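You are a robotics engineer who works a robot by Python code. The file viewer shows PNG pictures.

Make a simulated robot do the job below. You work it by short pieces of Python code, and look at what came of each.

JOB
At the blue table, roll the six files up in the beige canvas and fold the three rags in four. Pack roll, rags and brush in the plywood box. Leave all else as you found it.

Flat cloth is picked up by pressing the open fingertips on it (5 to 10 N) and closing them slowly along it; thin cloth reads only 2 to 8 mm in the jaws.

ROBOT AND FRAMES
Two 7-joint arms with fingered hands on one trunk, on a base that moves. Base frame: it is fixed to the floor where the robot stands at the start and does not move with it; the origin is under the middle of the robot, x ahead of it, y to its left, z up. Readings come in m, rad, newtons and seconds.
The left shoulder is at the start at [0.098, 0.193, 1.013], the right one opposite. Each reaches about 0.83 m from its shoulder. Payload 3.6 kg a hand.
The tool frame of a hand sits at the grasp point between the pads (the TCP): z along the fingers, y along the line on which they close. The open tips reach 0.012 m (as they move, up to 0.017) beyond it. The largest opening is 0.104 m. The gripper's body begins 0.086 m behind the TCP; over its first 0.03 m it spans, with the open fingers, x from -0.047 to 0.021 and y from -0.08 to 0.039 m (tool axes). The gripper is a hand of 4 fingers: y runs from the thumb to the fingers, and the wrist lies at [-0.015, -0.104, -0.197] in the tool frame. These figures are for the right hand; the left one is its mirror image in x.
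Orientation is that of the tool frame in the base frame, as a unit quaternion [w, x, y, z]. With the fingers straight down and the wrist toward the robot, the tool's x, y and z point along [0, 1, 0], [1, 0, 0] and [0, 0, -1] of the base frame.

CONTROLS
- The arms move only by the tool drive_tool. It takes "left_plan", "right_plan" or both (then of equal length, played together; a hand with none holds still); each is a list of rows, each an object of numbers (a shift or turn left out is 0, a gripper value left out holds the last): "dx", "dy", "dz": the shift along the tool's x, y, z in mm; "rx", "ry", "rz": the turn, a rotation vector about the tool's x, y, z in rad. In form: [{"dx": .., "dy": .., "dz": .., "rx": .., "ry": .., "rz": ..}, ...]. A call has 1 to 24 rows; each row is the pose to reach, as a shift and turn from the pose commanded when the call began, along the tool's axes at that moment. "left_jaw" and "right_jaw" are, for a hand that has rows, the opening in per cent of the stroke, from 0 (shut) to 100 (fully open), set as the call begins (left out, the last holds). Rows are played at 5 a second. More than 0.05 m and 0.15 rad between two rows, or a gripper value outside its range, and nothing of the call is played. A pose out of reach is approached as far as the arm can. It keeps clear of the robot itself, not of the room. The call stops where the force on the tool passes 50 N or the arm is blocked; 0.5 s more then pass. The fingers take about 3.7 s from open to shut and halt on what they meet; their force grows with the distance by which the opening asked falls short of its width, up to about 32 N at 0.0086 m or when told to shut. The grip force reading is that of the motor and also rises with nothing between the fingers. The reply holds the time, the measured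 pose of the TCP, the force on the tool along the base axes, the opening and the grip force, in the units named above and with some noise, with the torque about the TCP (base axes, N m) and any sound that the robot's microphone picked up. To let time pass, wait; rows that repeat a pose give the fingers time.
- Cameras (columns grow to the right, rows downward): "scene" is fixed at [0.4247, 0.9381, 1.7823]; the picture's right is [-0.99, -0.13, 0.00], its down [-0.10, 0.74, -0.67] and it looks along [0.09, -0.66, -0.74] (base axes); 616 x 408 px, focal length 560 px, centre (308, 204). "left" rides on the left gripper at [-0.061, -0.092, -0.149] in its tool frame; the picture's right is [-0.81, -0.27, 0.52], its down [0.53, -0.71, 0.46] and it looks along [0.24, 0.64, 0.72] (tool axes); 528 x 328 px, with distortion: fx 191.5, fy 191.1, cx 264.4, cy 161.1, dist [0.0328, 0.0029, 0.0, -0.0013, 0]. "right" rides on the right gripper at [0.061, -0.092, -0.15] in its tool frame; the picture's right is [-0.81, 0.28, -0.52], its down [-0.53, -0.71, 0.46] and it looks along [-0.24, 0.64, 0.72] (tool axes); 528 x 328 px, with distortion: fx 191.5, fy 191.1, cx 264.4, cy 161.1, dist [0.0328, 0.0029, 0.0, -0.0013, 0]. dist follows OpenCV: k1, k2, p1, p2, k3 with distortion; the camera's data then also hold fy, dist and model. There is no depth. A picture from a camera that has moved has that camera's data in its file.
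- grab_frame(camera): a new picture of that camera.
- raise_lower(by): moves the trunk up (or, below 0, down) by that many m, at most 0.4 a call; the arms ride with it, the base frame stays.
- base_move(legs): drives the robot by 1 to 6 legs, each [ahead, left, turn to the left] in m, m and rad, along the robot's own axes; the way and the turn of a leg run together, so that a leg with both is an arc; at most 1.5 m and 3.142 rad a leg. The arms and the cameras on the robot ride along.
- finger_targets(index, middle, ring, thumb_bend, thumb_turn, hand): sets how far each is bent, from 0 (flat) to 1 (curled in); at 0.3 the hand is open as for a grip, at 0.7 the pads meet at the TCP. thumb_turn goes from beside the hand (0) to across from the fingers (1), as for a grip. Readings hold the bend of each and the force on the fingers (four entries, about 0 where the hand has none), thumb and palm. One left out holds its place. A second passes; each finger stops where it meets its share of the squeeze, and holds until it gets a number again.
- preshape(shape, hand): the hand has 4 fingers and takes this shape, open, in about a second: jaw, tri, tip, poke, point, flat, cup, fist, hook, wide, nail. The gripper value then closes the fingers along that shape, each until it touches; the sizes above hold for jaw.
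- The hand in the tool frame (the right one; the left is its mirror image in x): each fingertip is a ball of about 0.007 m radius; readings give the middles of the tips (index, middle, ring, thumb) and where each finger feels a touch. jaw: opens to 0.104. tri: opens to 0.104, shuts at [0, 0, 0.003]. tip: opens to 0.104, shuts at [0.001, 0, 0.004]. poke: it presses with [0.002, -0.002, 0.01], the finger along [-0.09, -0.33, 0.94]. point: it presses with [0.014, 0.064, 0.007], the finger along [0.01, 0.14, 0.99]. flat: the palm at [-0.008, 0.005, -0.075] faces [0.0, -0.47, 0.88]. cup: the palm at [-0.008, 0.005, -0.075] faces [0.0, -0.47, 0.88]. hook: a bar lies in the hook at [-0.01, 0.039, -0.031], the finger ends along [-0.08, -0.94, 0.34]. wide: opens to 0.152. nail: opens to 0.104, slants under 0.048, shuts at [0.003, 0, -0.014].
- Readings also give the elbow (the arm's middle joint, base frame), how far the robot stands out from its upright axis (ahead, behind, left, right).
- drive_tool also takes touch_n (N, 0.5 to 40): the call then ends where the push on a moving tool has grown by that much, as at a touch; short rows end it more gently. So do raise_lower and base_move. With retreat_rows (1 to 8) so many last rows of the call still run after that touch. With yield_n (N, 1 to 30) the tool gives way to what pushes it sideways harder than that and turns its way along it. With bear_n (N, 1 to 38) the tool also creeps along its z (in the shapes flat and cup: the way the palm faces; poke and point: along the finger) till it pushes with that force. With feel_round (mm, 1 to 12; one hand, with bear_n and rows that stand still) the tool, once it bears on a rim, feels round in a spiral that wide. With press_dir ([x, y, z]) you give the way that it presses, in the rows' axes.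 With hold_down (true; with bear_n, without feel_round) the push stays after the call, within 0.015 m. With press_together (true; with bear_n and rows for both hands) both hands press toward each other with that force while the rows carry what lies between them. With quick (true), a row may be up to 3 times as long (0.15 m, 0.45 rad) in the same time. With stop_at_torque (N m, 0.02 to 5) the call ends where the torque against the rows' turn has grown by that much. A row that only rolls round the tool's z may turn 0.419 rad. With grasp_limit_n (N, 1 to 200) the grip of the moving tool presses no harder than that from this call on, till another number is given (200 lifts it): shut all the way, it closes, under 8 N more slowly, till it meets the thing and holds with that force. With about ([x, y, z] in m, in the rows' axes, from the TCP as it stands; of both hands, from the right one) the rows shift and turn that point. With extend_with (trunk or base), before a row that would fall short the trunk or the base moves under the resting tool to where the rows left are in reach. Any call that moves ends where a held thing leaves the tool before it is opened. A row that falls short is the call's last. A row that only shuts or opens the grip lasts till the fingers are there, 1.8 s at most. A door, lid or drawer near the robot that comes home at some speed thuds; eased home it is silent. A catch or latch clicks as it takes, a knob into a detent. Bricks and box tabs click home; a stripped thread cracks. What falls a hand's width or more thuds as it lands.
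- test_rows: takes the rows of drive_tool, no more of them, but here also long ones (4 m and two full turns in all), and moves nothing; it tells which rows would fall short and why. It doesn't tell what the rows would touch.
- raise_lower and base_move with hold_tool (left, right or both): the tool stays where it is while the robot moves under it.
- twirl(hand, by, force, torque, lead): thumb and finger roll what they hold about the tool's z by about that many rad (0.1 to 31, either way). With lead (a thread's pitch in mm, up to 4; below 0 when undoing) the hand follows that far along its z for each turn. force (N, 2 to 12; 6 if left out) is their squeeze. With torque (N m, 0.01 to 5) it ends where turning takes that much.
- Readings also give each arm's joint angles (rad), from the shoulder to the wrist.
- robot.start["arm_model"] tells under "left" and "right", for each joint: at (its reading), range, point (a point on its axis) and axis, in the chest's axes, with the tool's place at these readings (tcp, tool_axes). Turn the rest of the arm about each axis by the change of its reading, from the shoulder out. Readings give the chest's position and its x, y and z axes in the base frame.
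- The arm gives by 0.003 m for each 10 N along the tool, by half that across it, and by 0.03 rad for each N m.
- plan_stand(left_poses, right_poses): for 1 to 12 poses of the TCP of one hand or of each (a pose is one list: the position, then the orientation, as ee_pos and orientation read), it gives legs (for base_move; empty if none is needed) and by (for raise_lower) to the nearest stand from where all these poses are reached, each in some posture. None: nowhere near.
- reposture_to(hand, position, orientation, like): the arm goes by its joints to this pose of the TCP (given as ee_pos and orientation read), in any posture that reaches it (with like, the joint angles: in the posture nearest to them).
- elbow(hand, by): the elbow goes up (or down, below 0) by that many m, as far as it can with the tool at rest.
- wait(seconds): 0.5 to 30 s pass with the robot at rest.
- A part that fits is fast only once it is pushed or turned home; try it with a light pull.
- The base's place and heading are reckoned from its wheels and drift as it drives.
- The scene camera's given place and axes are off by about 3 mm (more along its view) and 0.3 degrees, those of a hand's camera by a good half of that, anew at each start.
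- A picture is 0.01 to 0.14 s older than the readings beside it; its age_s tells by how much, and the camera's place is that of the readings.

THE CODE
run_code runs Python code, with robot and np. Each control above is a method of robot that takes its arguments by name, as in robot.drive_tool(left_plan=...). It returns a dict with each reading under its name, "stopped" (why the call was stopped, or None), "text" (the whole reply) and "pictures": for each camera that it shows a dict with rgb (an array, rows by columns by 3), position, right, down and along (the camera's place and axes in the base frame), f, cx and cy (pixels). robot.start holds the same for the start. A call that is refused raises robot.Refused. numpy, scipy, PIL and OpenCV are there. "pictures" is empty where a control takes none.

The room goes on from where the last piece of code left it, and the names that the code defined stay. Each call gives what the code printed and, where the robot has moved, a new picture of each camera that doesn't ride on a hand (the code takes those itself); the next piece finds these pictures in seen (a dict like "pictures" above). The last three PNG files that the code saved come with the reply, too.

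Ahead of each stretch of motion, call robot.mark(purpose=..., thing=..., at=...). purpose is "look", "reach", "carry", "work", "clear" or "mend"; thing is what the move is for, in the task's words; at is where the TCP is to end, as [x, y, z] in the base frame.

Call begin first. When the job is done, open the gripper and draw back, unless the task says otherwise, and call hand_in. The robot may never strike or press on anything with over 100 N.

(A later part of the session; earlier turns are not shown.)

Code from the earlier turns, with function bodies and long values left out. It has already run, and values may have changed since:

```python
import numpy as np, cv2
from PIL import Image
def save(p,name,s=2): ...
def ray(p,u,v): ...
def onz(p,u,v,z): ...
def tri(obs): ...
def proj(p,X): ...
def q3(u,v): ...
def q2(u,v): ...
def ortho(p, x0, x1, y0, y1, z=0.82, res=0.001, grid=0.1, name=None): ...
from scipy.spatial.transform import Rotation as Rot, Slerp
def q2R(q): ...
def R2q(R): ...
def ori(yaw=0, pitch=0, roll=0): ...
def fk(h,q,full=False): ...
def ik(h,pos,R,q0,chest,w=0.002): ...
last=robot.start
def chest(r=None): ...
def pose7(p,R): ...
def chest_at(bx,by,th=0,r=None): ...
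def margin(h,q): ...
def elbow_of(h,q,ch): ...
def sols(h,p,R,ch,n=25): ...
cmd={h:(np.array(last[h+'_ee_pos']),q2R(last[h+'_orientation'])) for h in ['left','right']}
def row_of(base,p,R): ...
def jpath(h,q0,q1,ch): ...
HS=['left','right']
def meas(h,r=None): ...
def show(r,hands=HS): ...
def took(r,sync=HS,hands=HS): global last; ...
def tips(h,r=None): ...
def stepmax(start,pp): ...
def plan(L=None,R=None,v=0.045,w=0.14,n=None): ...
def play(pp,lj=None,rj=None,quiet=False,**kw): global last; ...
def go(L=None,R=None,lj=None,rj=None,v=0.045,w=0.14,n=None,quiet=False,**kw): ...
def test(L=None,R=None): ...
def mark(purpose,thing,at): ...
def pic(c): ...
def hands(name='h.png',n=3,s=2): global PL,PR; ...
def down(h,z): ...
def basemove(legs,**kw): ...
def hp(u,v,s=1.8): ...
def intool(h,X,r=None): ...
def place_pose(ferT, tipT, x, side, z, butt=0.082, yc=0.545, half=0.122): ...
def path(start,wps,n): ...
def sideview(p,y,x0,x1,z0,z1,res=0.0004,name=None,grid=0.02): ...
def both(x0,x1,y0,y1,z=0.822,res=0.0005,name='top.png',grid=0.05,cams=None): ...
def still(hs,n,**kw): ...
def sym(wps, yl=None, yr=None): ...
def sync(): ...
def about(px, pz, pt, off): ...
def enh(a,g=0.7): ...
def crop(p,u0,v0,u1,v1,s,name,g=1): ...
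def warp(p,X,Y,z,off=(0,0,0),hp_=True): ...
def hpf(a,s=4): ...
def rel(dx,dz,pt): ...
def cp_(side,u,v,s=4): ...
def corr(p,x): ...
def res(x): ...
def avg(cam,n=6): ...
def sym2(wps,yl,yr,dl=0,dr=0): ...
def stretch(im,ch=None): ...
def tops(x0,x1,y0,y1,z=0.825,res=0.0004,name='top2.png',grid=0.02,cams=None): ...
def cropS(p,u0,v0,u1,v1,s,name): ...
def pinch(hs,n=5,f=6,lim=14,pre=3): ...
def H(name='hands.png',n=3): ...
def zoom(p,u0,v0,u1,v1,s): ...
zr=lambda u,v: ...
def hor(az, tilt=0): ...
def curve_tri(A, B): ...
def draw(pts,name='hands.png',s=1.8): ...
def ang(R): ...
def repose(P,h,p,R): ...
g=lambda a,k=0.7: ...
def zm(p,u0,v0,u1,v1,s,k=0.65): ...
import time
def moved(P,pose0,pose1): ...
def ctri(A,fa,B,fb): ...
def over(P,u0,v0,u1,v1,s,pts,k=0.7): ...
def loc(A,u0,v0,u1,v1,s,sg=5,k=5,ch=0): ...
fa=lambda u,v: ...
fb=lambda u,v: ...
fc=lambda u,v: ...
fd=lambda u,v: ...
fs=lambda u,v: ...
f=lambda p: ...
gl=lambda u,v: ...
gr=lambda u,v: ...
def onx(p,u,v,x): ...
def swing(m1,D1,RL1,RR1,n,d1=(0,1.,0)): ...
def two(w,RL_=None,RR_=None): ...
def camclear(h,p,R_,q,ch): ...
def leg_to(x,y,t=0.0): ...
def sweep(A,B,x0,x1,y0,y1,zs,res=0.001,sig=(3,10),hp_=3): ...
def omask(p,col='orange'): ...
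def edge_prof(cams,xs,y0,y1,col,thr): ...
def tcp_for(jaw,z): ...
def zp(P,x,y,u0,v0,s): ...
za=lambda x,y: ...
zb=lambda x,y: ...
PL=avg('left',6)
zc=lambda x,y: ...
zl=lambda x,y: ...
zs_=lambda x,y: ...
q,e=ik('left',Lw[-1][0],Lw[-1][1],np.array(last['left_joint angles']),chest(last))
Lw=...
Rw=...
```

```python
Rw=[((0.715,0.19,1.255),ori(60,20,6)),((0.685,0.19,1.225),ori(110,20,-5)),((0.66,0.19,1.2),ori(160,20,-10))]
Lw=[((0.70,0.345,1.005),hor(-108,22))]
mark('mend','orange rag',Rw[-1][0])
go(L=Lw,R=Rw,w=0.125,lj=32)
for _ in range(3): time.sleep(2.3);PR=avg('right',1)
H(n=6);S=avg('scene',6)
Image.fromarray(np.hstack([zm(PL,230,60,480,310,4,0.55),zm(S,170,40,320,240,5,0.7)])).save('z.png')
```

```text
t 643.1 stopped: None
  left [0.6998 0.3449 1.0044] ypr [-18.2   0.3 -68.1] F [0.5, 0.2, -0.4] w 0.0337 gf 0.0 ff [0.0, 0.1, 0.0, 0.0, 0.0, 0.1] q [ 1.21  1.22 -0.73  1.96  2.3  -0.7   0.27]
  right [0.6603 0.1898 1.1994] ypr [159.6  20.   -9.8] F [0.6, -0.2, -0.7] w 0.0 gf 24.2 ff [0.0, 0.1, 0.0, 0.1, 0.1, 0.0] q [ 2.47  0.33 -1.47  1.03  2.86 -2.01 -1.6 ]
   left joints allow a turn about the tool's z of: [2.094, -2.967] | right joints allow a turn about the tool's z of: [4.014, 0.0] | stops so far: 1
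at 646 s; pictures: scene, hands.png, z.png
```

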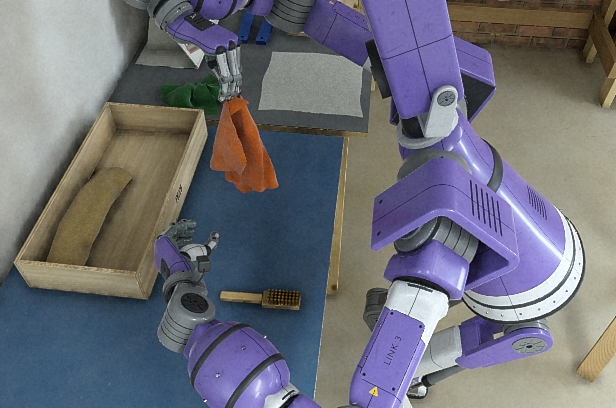

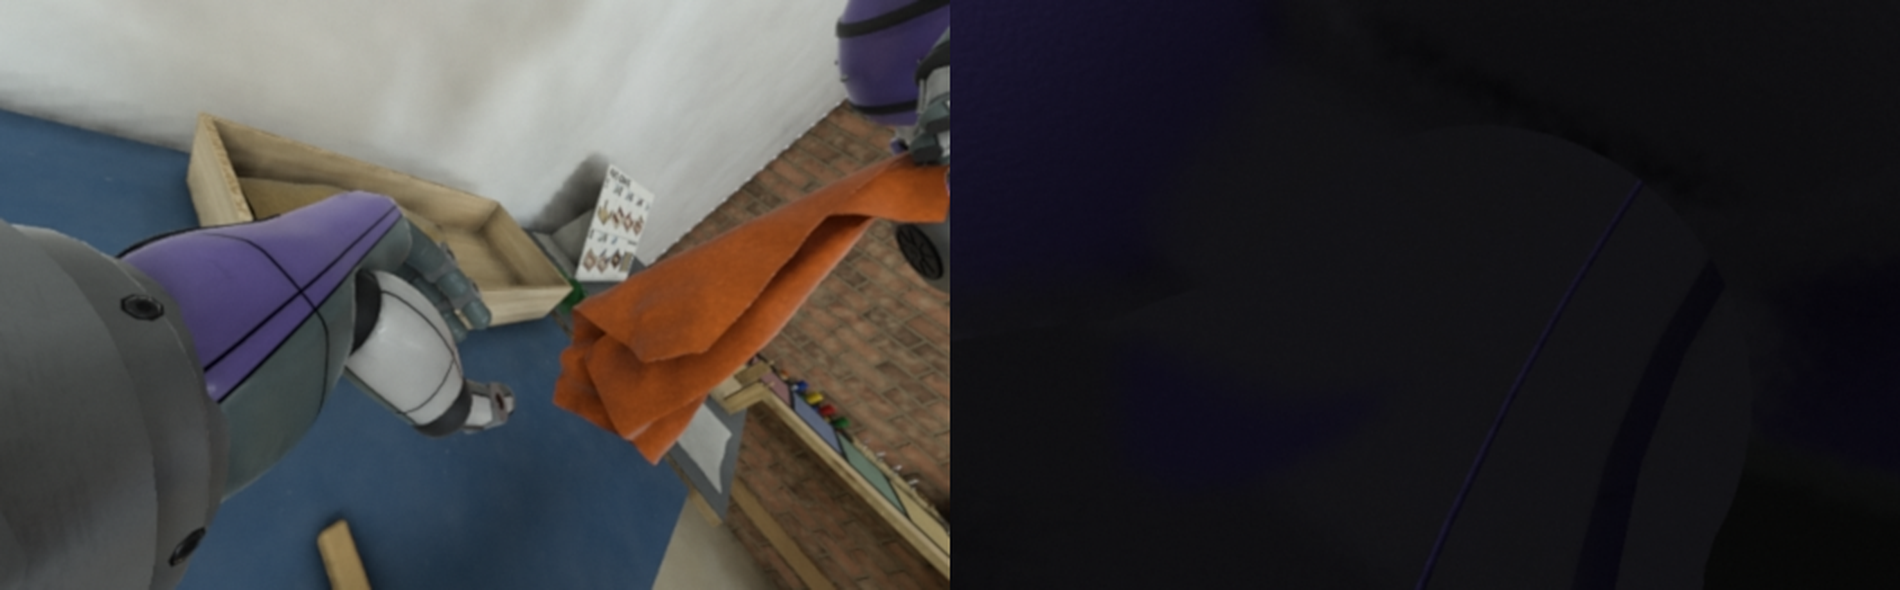

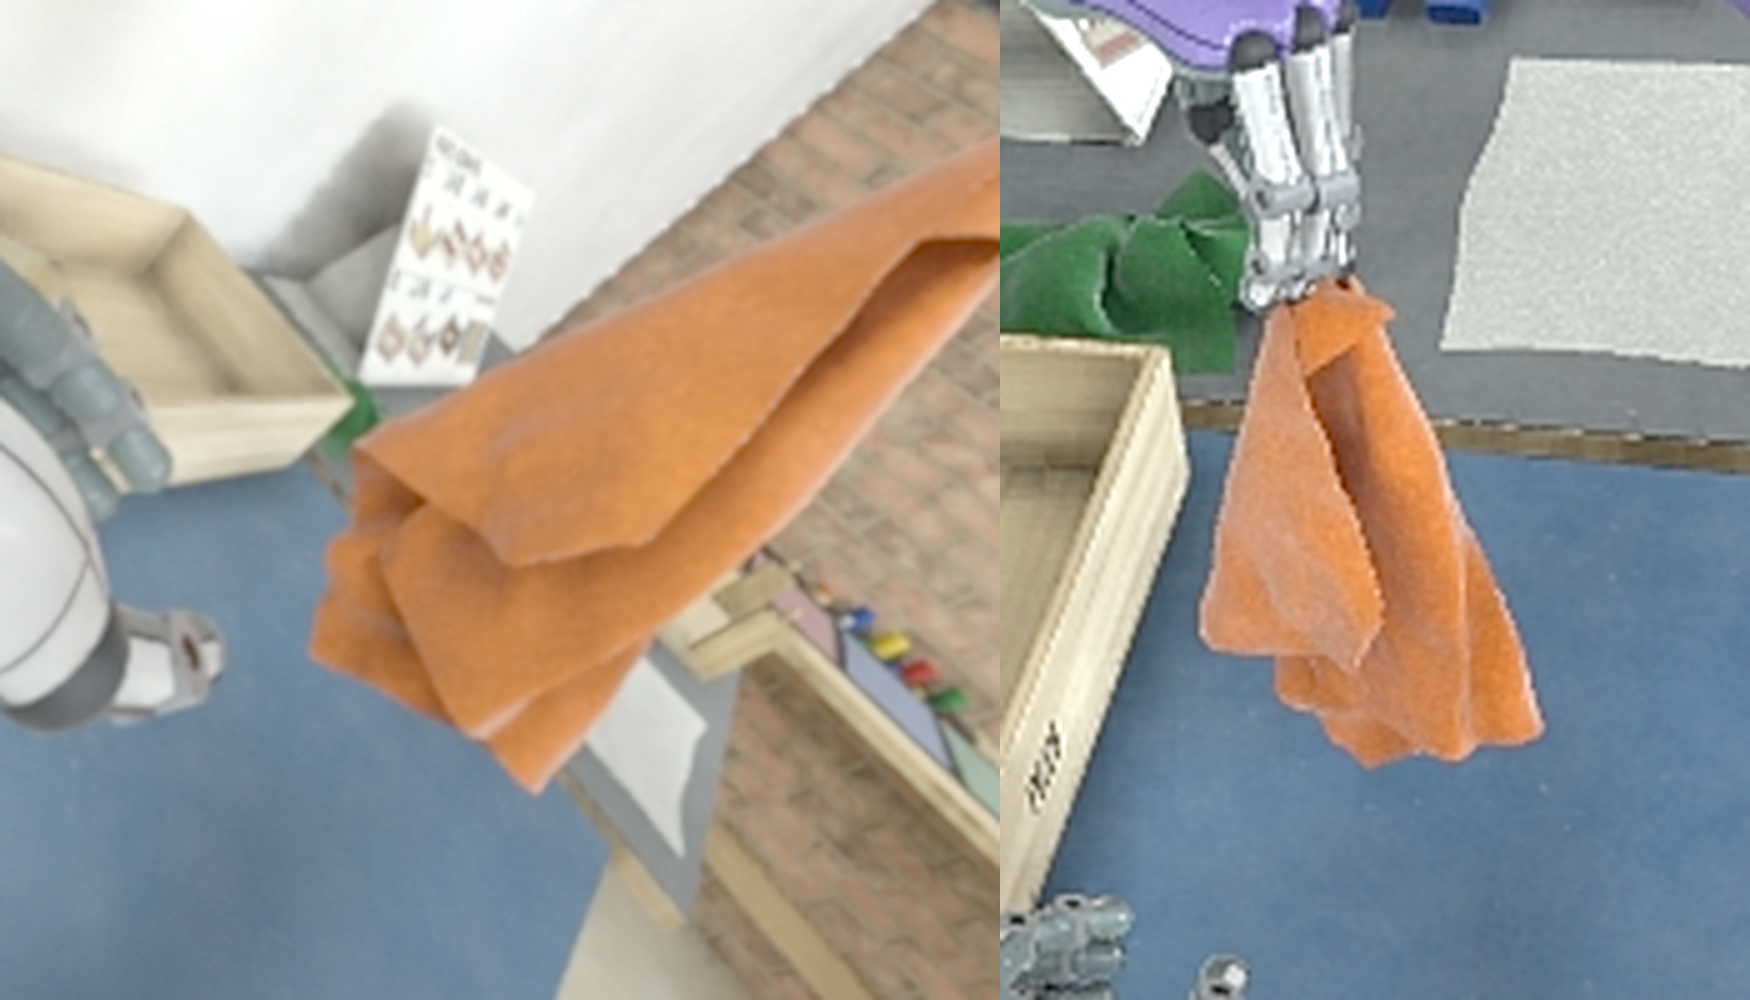

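```python
PL=avg('left',12);S=avg('scene',12)
Sx=dict(S);Sx['position']=np.array(S['position'])+[0.002,0.011,0]
zl=lambda x,y: zp(PL,x,y,230,60,4); zs_=lambda x,y: zp(Sx,x-1000,y,170,40,5)
P={}
for n_,a,b in [('k1',(520,565),(1358,665)),('k1b',(655,543),(1382,610)),('fl',(358,445),(1203,640)),('Dg',(312,657),(1370,768)),('n1',(535,793),(1543,738)),('n2',(478,738),(1460,760)),('e',(915,240),(1308,375))]:
    x,e=tri([zl(*a),zs_(*b)]);P[n_]=x;print(n_,x.round(3),e,round(float(np.linalg.norm(x-cmd['right'][0])),3))
Image.fromarray(np.hstack([zm(PL,300,150,420,265,8,0.7)[:900],zm(S,200,110,290,200,10,0.8)])).save('z.png')
print(camclear('right',*cmd['right'],np.array(last['right_joint angles']),chest(last)))
```

```text
k1 [0.653 0.212 1.024] [0.0004, 0.0004] 0.177
k1b [0.639 0.218 1.061] [0.0004, 0.0004] 0.144
fl [0.727 0.177 0.995] [0.0008, 0.0008] 0.217
Dg [0.675 0.145 0.893] [0.0008, 0.0008] 0.311
n1 [0.59  0.18  0.961] [0.0016, 0.0016] 0.249
n2 [0.618 0.207 0.972] [0.0001, 0.0001] 0.233
e [0.664 0.198 1.154] [0.0014, 0.0014] 0.047
(0.024, -0.087)
at 646 s; pictures: z.png
```

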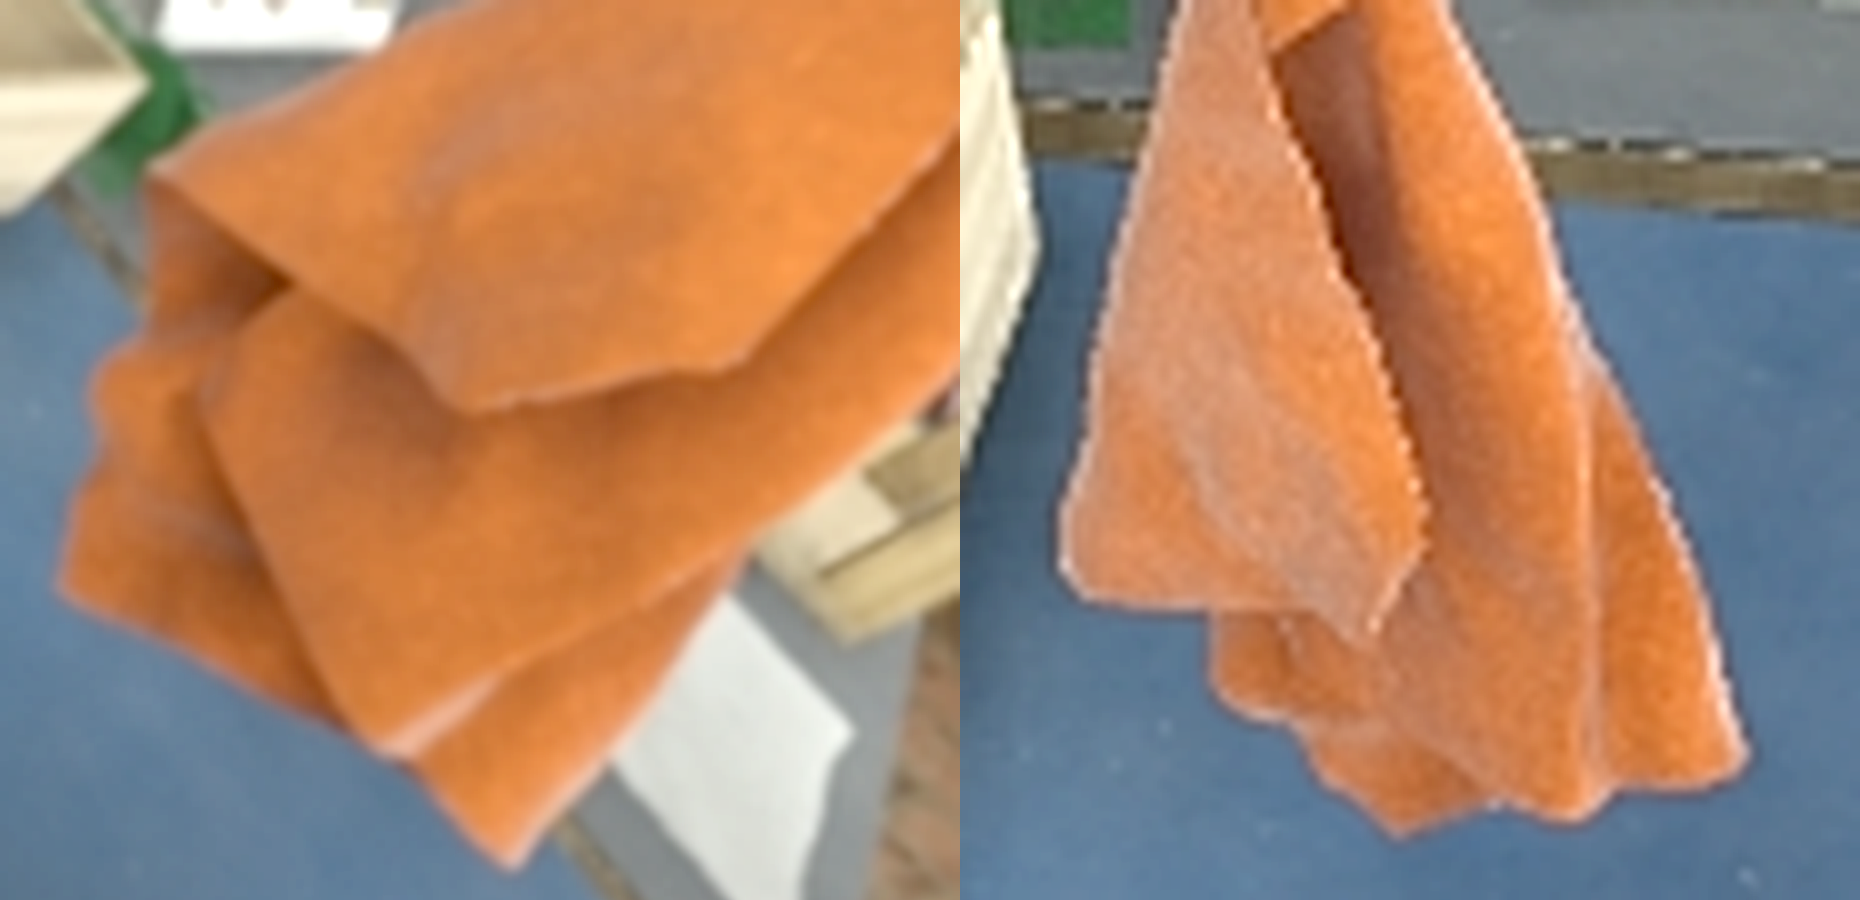

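```python
pR0,RR0=meas('right')
Tz=Rot.from_euler('z',-70,degrees=True).as_matrix()
pR1=np.array([0.70,0.185,1.235]);RR1=ori(90,20,-8)
f=lambda p:pR1+Tz@(np.array(p)-pR0)
Kc=f((P['k1']+P['k1b'])/2);Rg=hor(-95,20)
print(Kc,f(P['fl']),f(P['n2']))
Lw=[(Kc-0.06*Rg[:,2],Rg)];Rw=[(pR1,RR1)]
test(L=Lw,R=Rw)
go(L=Lw,R=Rw,w=0.1,lj=24)
for _ in range(3): time.sleep(2.3);PR=avg('right',1)
H(n=8);S=avg('scene',10)
Image.fromarray(np.hstack([zm(PL,230,130,380,280,6,0.6),zm(S,160,80,260,180,9,0.7)])).save('z.png')
```

```text
[0.7186 0.2068 1.0782] [0.7108 0.1176 1.0301] [0.7019 0.2311 1.0072]
every row is in reach
t 649.1 stopped: None
  left [0.7229 0.2631 1.0986] ypr [ -5.1   0.  -69.9] F [0.7, 0.4, 0.2] w 0.0233 gf 0.0 ff [0.0, 0.0, 0.1, 0.0, 0.1, 0.1] q [ 1.67  1.12 -0.99  2.18  1.49 -0.53  1.39]
  right [0.7007 0.1843 1.2355] ypr [90.1 20.2 -8.2] F [0.4, -0.2, -0.2] w 0.0 gf 23.8 ff [0.1, 0.0, 0.1, 0.0, 0.0, 0.0] q [ 2.47  0.76 -1.24  1.63  2.31 -1.18 -0.56]
   left joints allow a turn about the tool's z of: [0.175, -2.618] | right joints allow a turn about the tool's z of: [2.967, -1.396] | stops so far: 1
at 650 s; pictures: scene, hands.png, z.png
```

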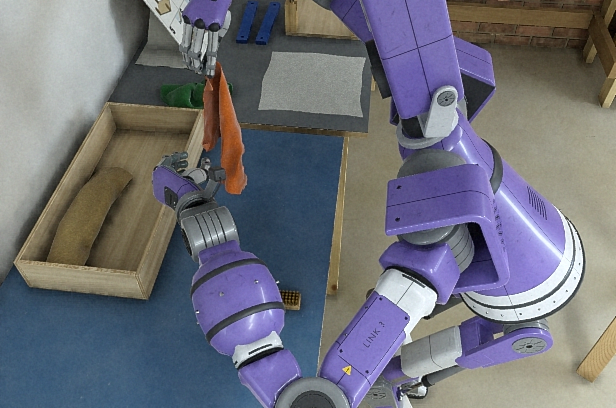

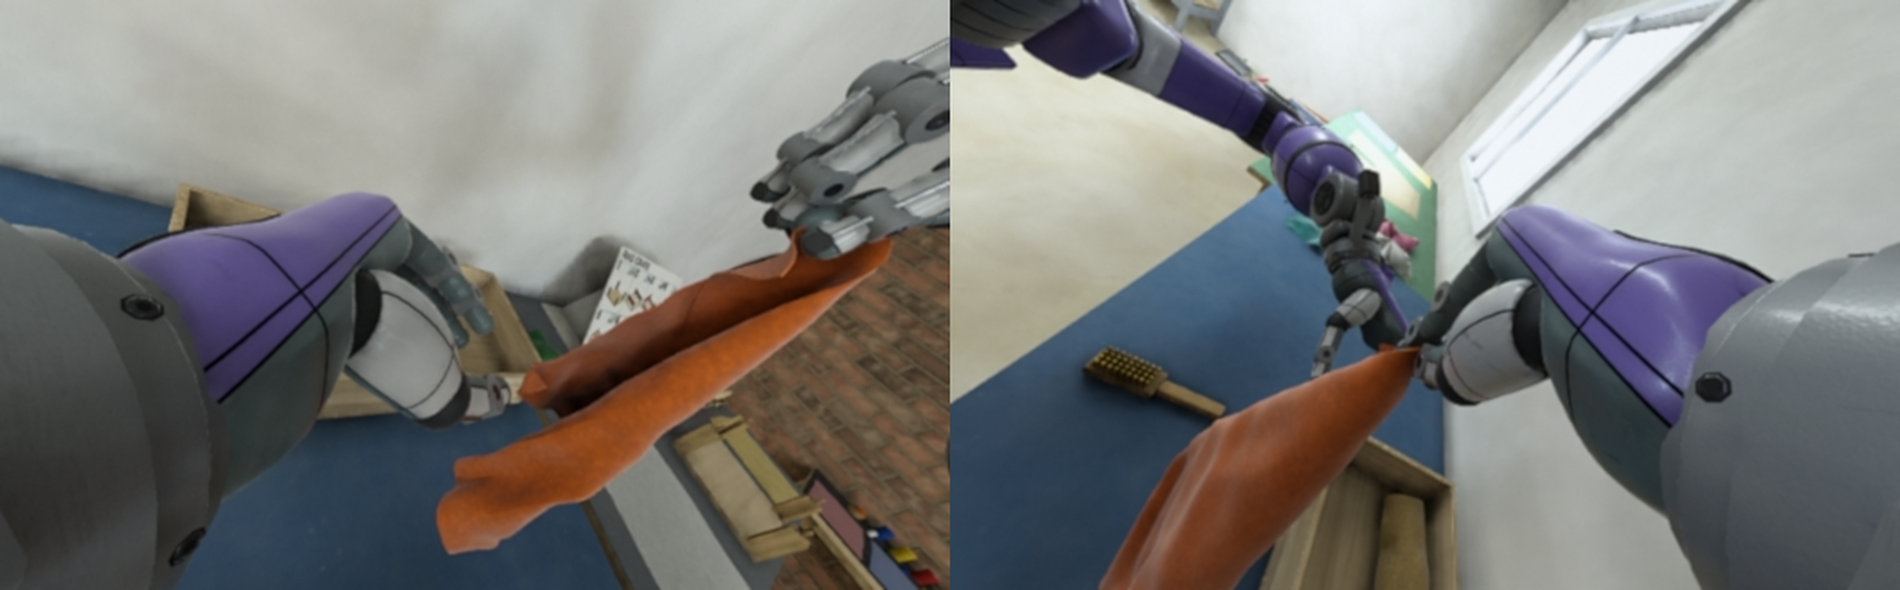

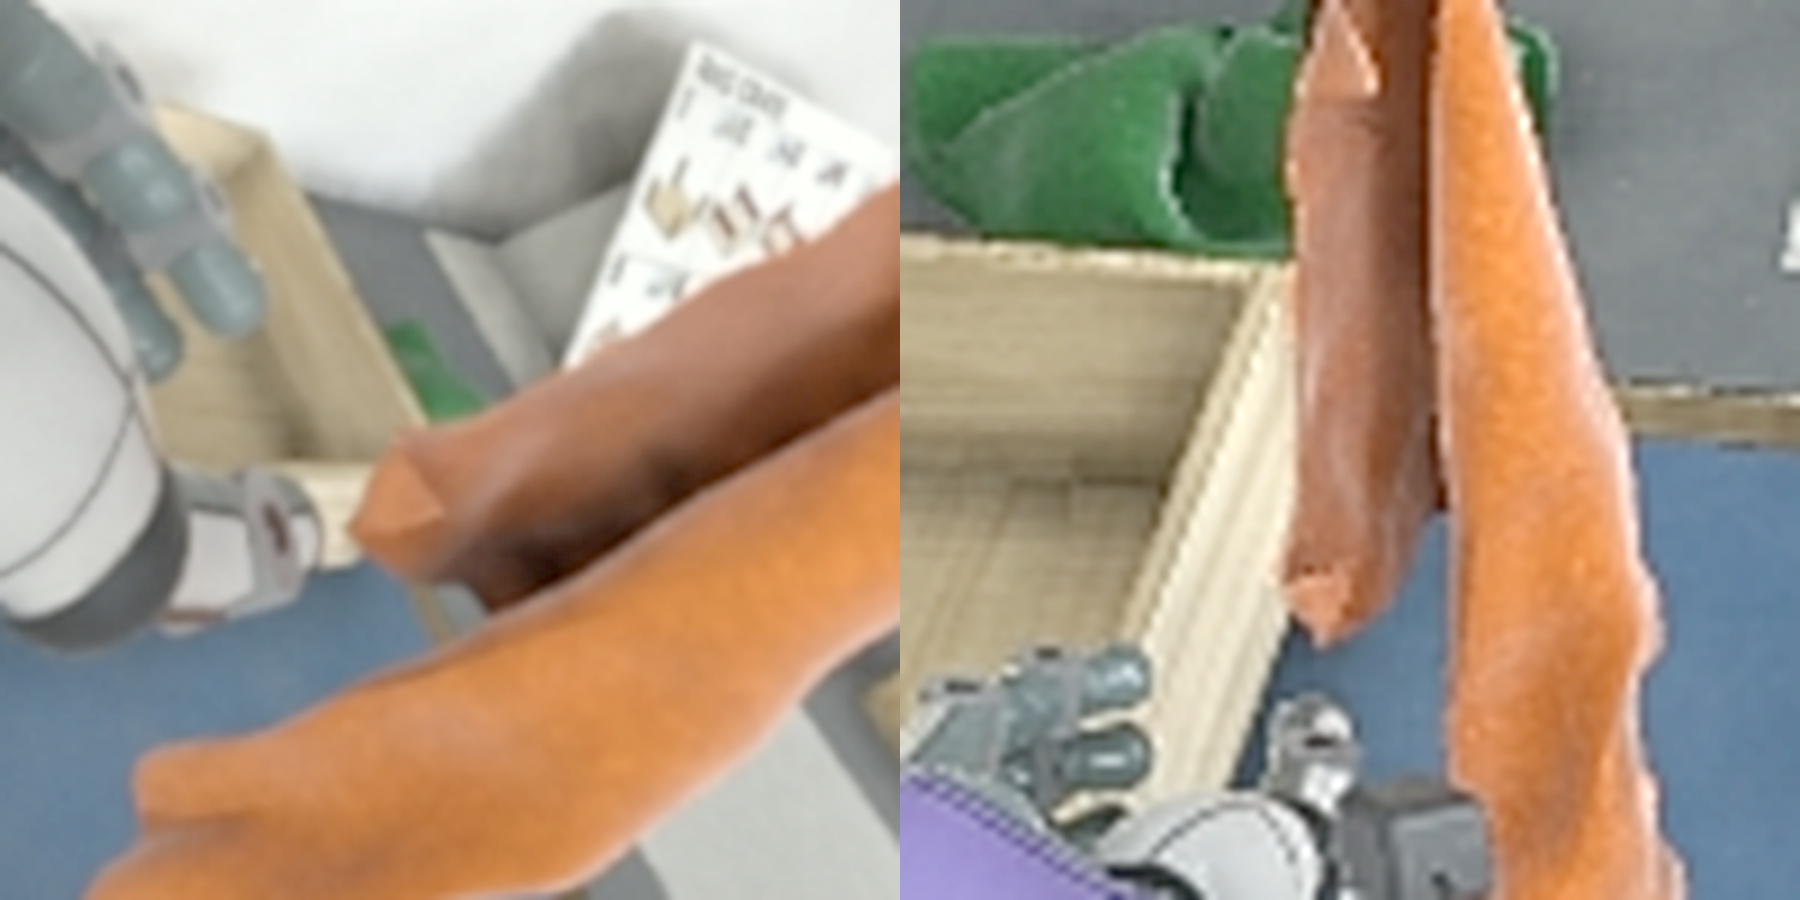

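```python
PL=avg('left',14);S=avg('scene',14)
Sx=dict(S);Sx['position']=np.array(S['position'])+[0.002,0.011,0]
a=zm(PL,275,180,335,240,15,0.7);b=zm(S,190,115,230,165,18,0.8)
Image.fromarray(np.hstack([a,b])).save('z.png')
zl=lambda x,y: zp(PL,x,y,230,130,6); zs_=lambda x,y: zp(Sx,x-900,y,160,80,9)
for n_,a,b in [('k1',(349,528),(1325,645)),('k1b',(400,437),(1285,580)),('tip',(445,512),(1352,570)),('up',(712,280),(1290,185))]:
    x,e=tri([zl(*a),zs_(*b)]);P[n_]=x;print(n_,x.round(3),e,round(float(np.linalg.norm(x-cmd['right'][0])),3))
```

```text
k1 [0.716 0.208 1.069] [0.0007, 0.0007] 0.169
k1b [0.717 0.221 1.097] [0.0011, 0.0011] 0.143
tip [0.708 0.206 1.089] [0.0004, 0.0004] 0.148
up [0.732 0.146 1.138] [0.0028, 0.0028] 0.11
at 650 s; pictures: z.png
```

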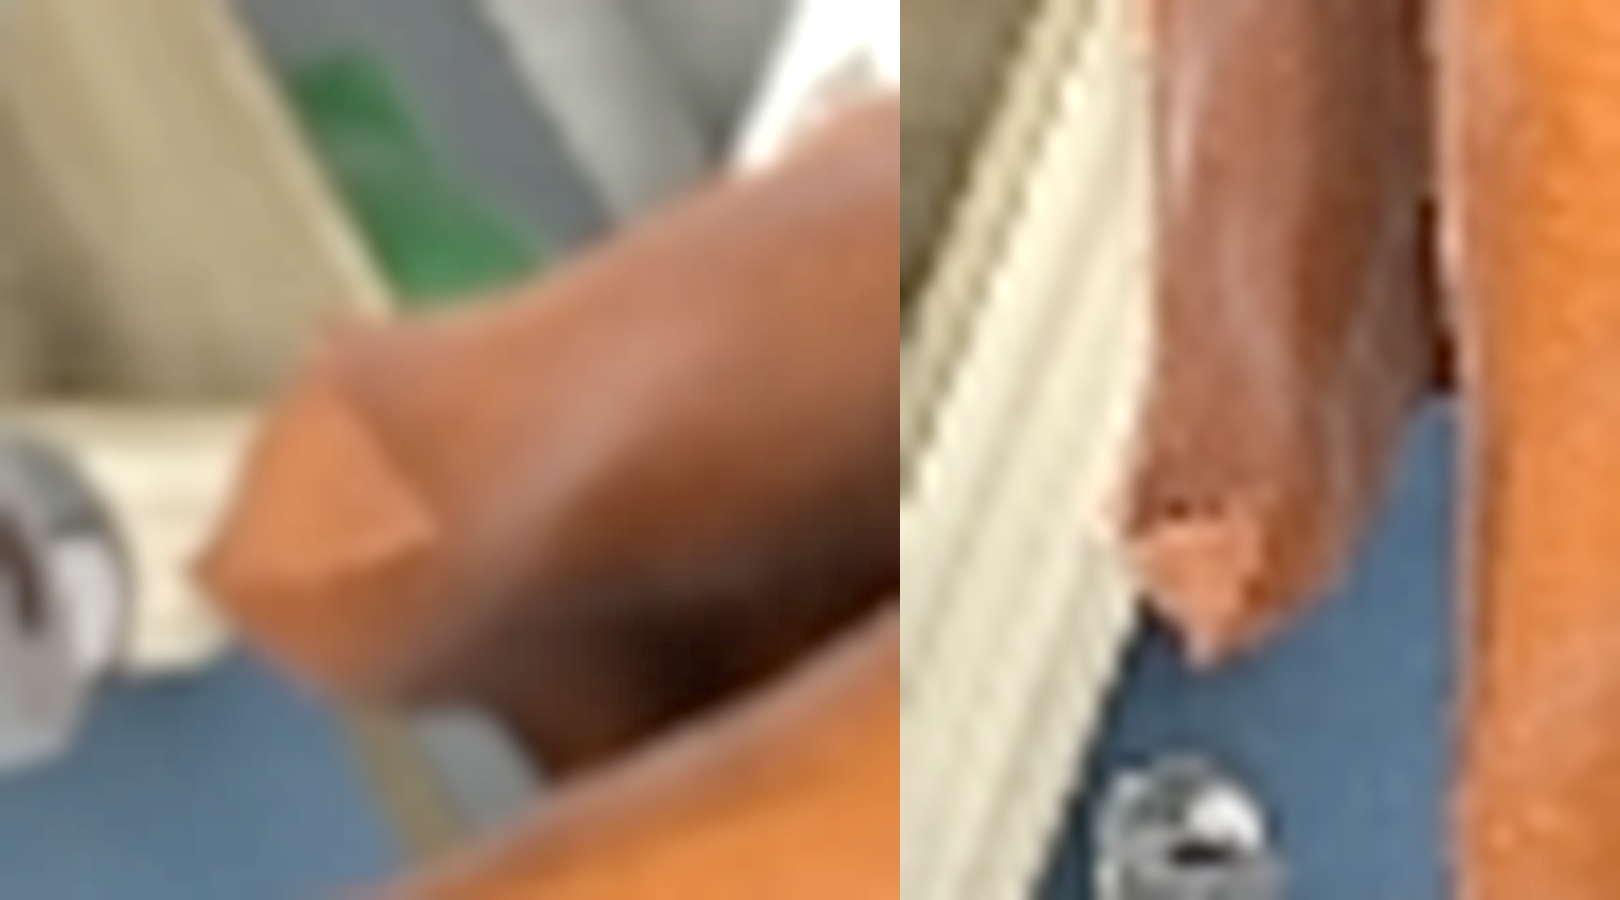

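```python
pg=np.array([0.7205,0.2025,1.090]);Rg=hor(-95,20)
mark('mend','orange rag',pg)
go(L=[(pg-0.025*Rg[:,2],Rg),(pg,Rg)],v=0.014,quiet=True)
PL=avg('left',2);a=zm(PL,230,160,330,250,9,0.7)
r=still(['left'],5,lj=0,grasp_limit_n=22)
print(last['left_fingertips'],last['right_fingertips'])
H(n=3);Image.fromarray(np.hstack([a,zm(PL,230,160,330,250,9,0.7)])).save('z.png')
```

```text
t 654.1 stopped: None
  left [0.7202 0.2031 1.0901] ypr [ -5.1   0.  -69.9] F [0.6, 0.2, 0.0] w 0.0 gf 22.5 ff [0.0, 0.0, 0.0, 0.0, 0.0, 0.0] q [ 1.66  0.93 -1.    2.21  1.13 -0.62  1.69]
   left joints allow a turn about the tool's z of: [0.349, -2.618] | stops so far: 1
[[-0.0066, 0.0028, 0.0043], [0.0084, 0.0007, 0.0038], [0.0279, -0.0002, 0.0003], [-0.0015, -0.0037, 0.0038]] [[0.0072, 0.0022, 0.0044], [-0.0122, -0.0008, 0.004], [-0.0278, 0.0007, 0.0015], [-0.001, 0.001, 0.0004]]
at 654 s; pictures: scene, hands.png, z.png
```

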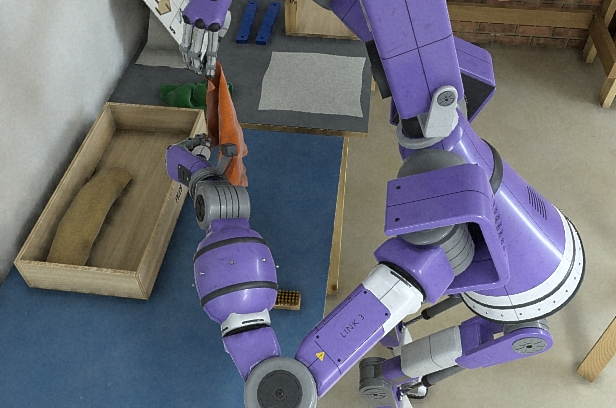

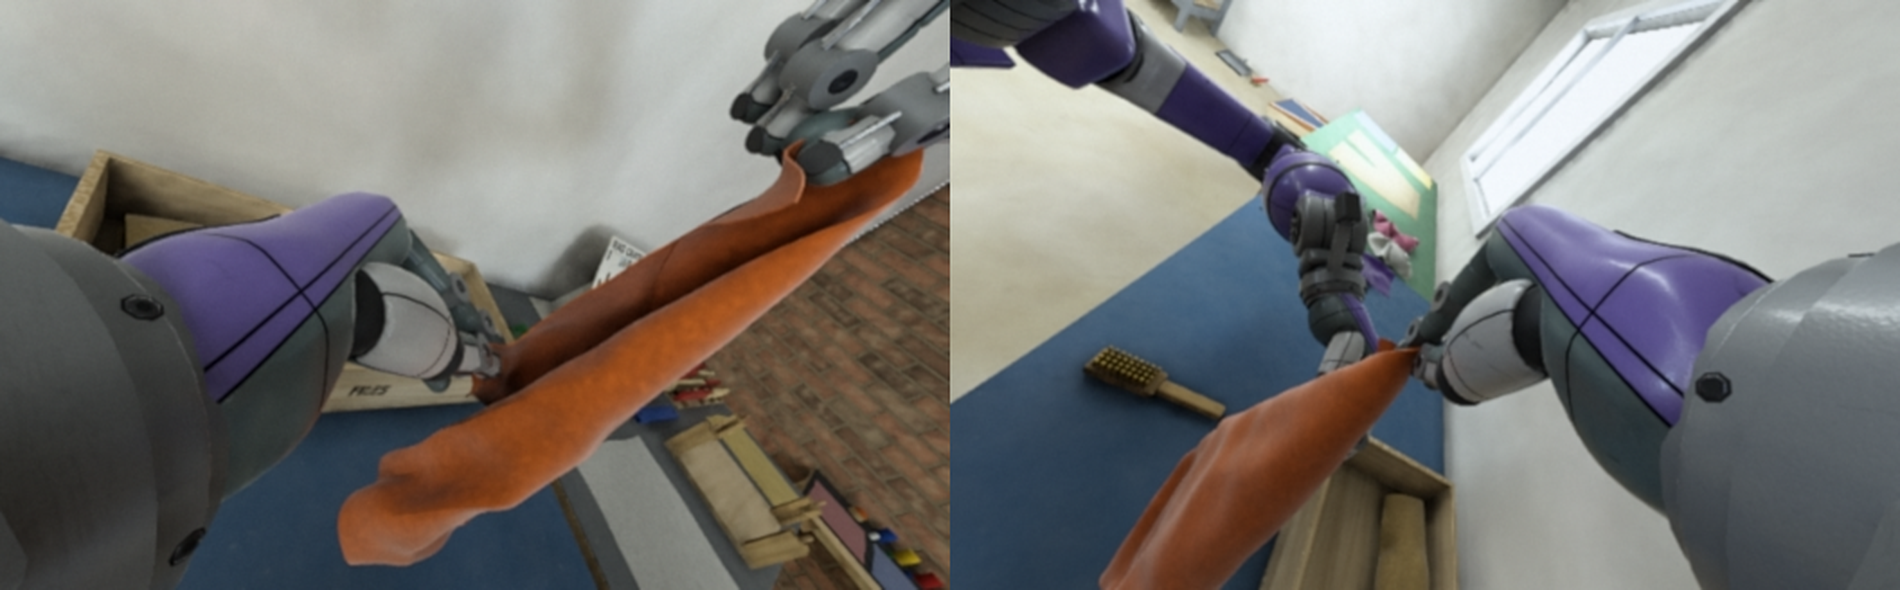

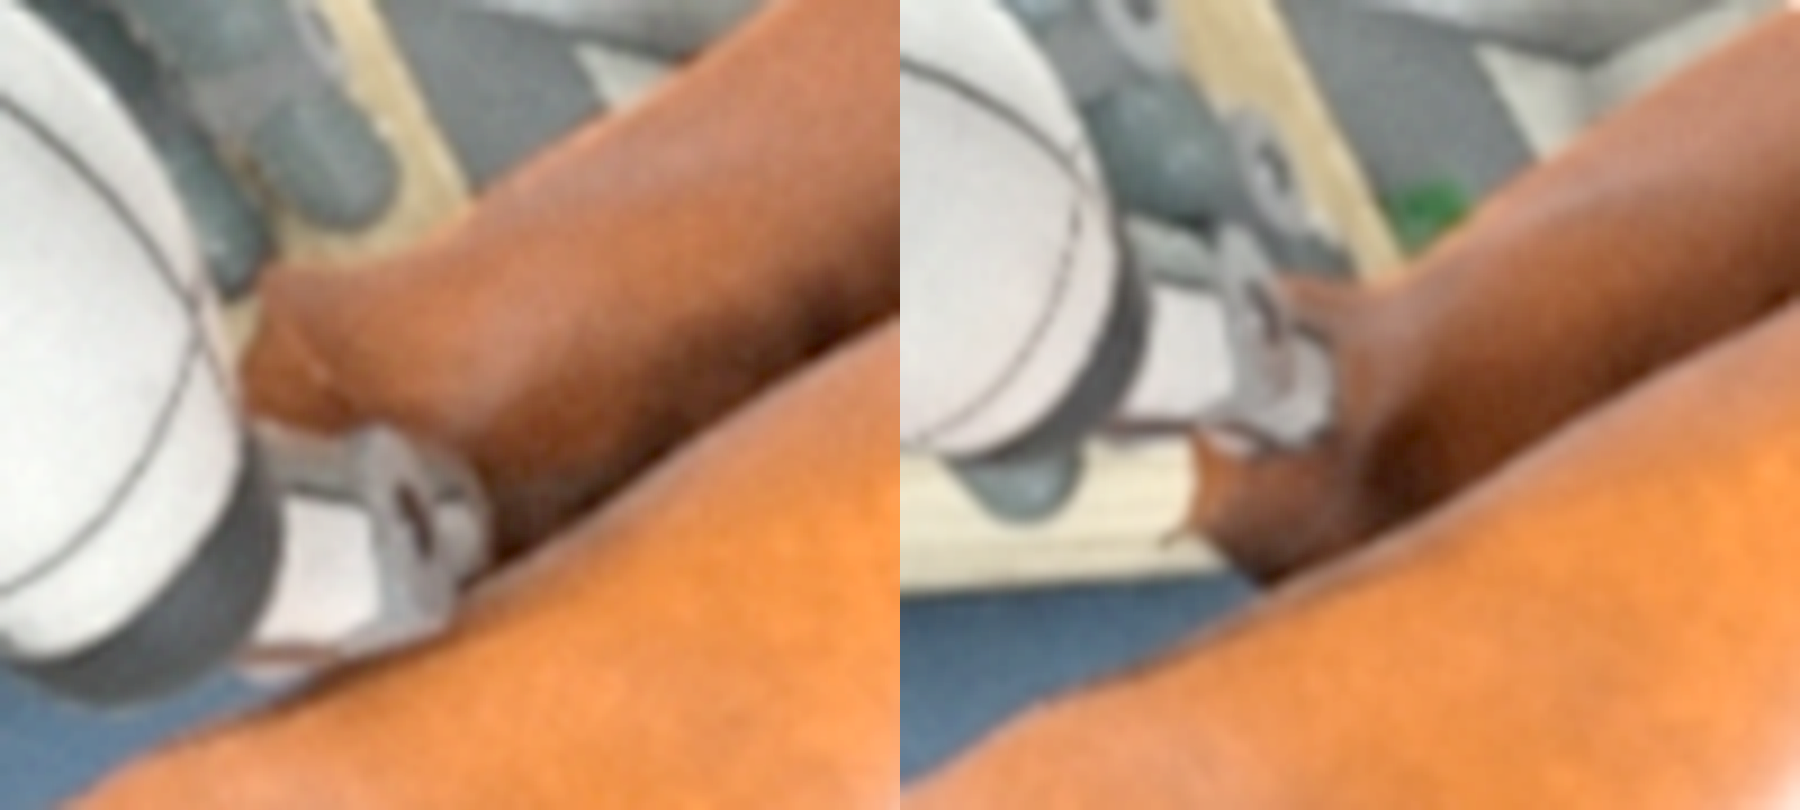

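```python
sync()
pp=swing([0.72,0.22,1.15],0.188,ori(0,5,-8),ori(0,5,-6),18)
t=robot.test_rows(**{h+'_plan':[row_of(cmd[h],*x) for x in pp[h]] for h in HS})['text'];print(t[:200])
if t.startswith('every'):
    mark('mend','orange rag',pp['left'][-1][0])
    play(pp);print(last['left_fingertips'],last['right_fingertips'])
    for _ in range(2): time.sleep(2.3);PR=avg('right',1)
    H(n=5);S=avg('scene',6);Image.fromarray(zm(S,120,60,300,260,5,0.7)).save('z.png')
```

```text
0.14788833625408054 [(np.float64(0.008627126356144182), 0.06809317503765616), (np.float64(0.008725768731943388), 0.09866210836000128)]
every row is in reach
left fingertips at the last pose, as now bent (base frame): [[0.723, 0.307, 1.147], [0.721, 0.323, 1.144], [0.72, 0.342, 1.144], [0.716, 0.313, 1.145]]
right fingertips at the la
t 658.2 stopped: None
  left [0.7194 0.3138 1.1496] ypr [ 0.1  5.  -8.4] F [0.3, -3.6, 0.0] w 0.0 gf 21.6 ff [0.1, 0.0, 0.0, 0.1, 0.0, 0.1] q [ 2.36  0.78 -1.14  2.08  1.34 -1.69  1.3 ]
  right [0.7198 0.1272 1.1498] ypr [-0.2  5.2 -6.2] F [0.3, 4.8, 0.4] w 0.0 gf 23.5 ff [0.1, 0.0, 0.0, 0.0, 0.0, 0.1] q [ 2.66  0.65 -1.5   2.02  1.4  -1.68  1.29]
   left joints allow a turn about the tool's z of: [3.491, -2.269] | right joints allow a turn about the tool's z of: [1.571, -2.967] | stops so far: 1
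[[-0.007, 0.0038, 0.0043], [0.0084, 0.0007, 0.0038], [0.0279, -0.0002, 0.0003], [-0.0015, -0.0037, 0.0038]] [[0.0071, 0.0037, 0.004], [-0.0122, -0.0008, 0.004], [-0.0278, 0.0007, 0.0015], [-0.001, 0.001, 0.0004]]
at 661 s; pictures: scene, hands.png, z.png
```

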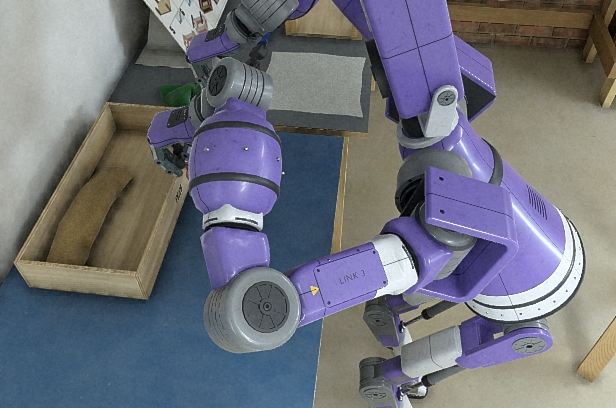

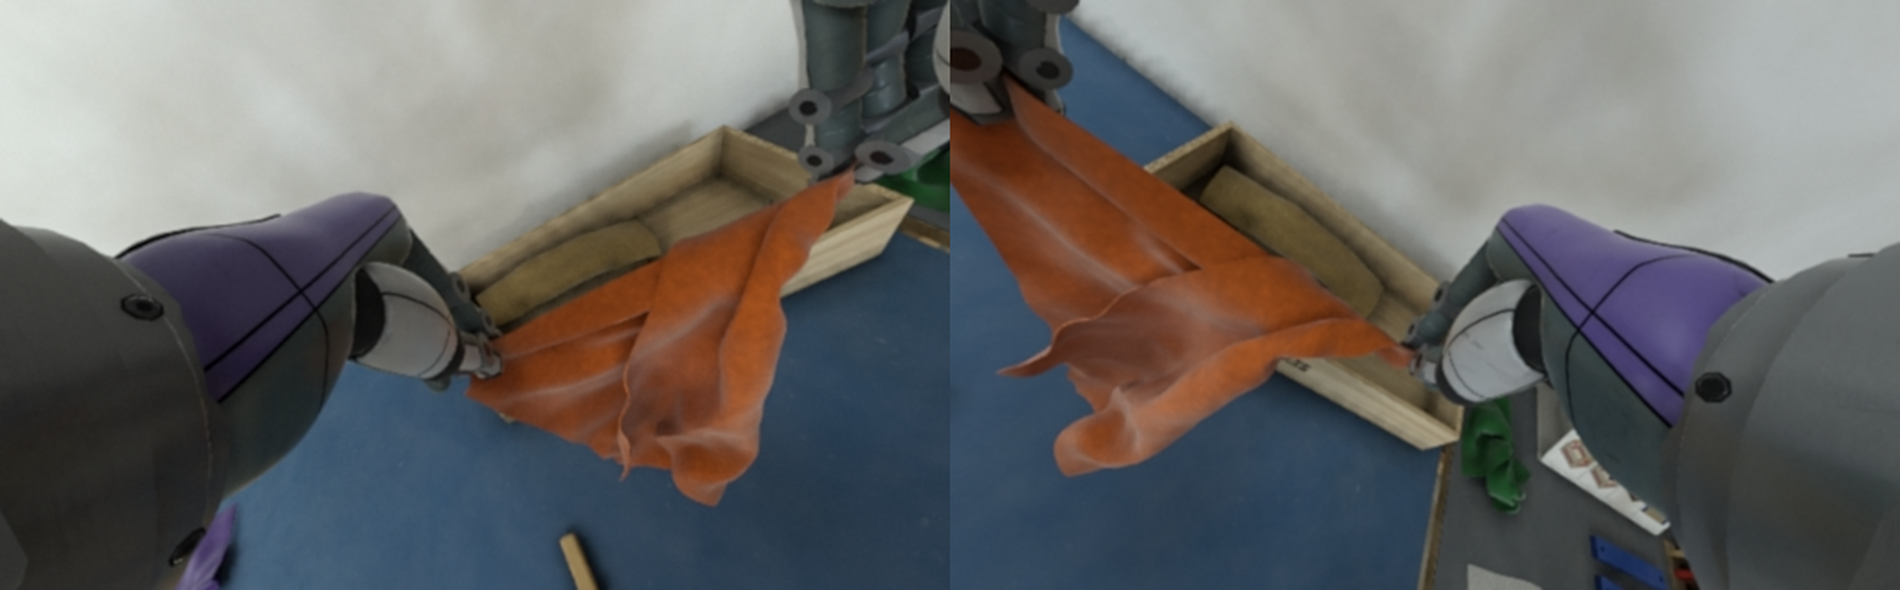

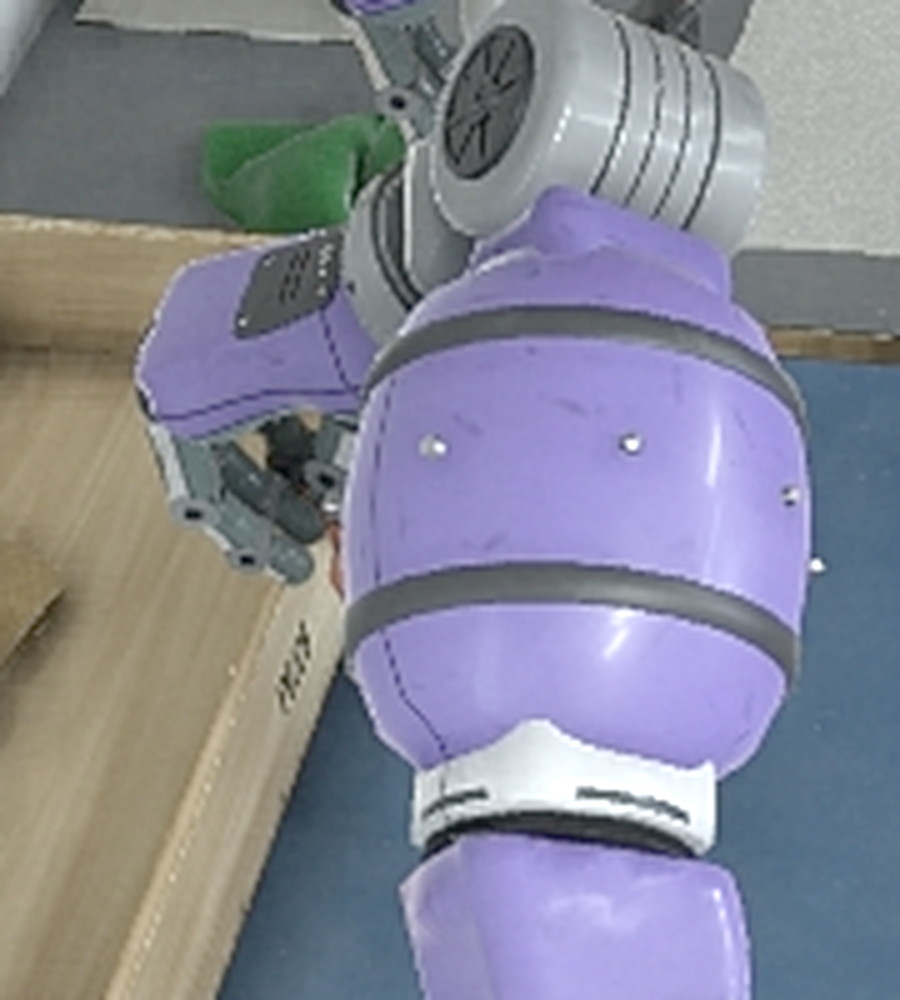

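```python
sync()
L1=[((0.72,0.275,1.20),ori(0,12,0))];R1_=[((0.72,0.125,1.12),ori(0,3,25))]
L2=[((0.72,0.235,1.245),ori(0,20,15))];R2_=[((0.72,0.09,1.08),ori(0,0,50)),((0.72,0.07,1.05),ori(0,0,72))]
test(L=L1+L2+L2,R=R1_+R2_)
```

```text
every row is in reach
at 661 s; pictures: scene
```

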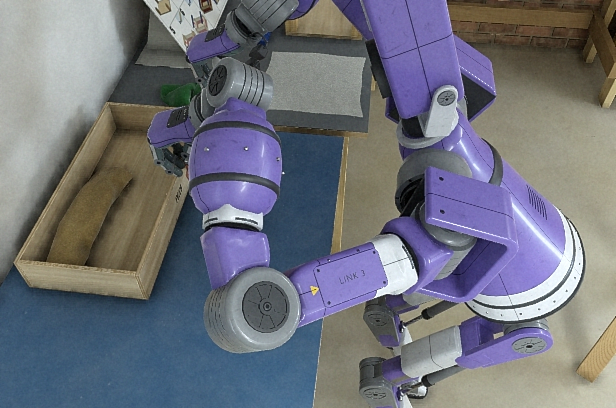

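```python
mark('mend','orange rag',R2_[-1][0])
go(L=L1,R=R1_,v=0.03,quiet=True)
go(L=L2,R=R2_,rj=32,v=0.025,w=0.1)
print(last['left_fingertips'],camclear('left',*cmd['left'],np.array(last['left_joint angles']),chest(last)))
for _ in range(4): time.sleep(2.3);PR=avg('right',1)
H(n=6);S=avg('scene',6)
Image.fromarray(np.hstack([zm(PR,30,60,290,310,4,0.55),zm(S,170,40,320,240,5,0.7)])).save('z.png')
```

```text
t 665.2 stopped: None
  left [0.7202 0.2343 1.2444] ypr [-0.2 20.2 15.4] F [0.1, 0.0, -0.4] w 0.0 gf 22.1 ff [0.0, 0.0, 0.0, 0.0, 0.1, 0.0] q [ 2.7   0.3  -1.32  1.82  1.17 -1.98  1.26]
  right [0.7194 0.0684 1.0501] ypr [ 0.1 -0.5 72.1] F [0.1, -0.1, -0.3] w 0.0326 gf 0.0 ff [0.1, 0.0, 0.1, 0.1, 0.0, 0.0] q [ 1.77  1.45 -1.34  2.13  2.35 -0.3   0.49]
   left joints allow a turn about the tool's z of: [2.443, -0.524] | right joints allow a turn about the tool's z of: [0.0, 0.0] | stops so far: 1
[[-0.007, 0.0038, 0.0043], [0.0084, 0.0007, 0.0038], [0.0279, -0.0002, 0.0003], [-0.0015, -0.0037, 0.0038]] (0.091, 0.0)
at 668 s; pictures: scene, hands.png, z.png
```

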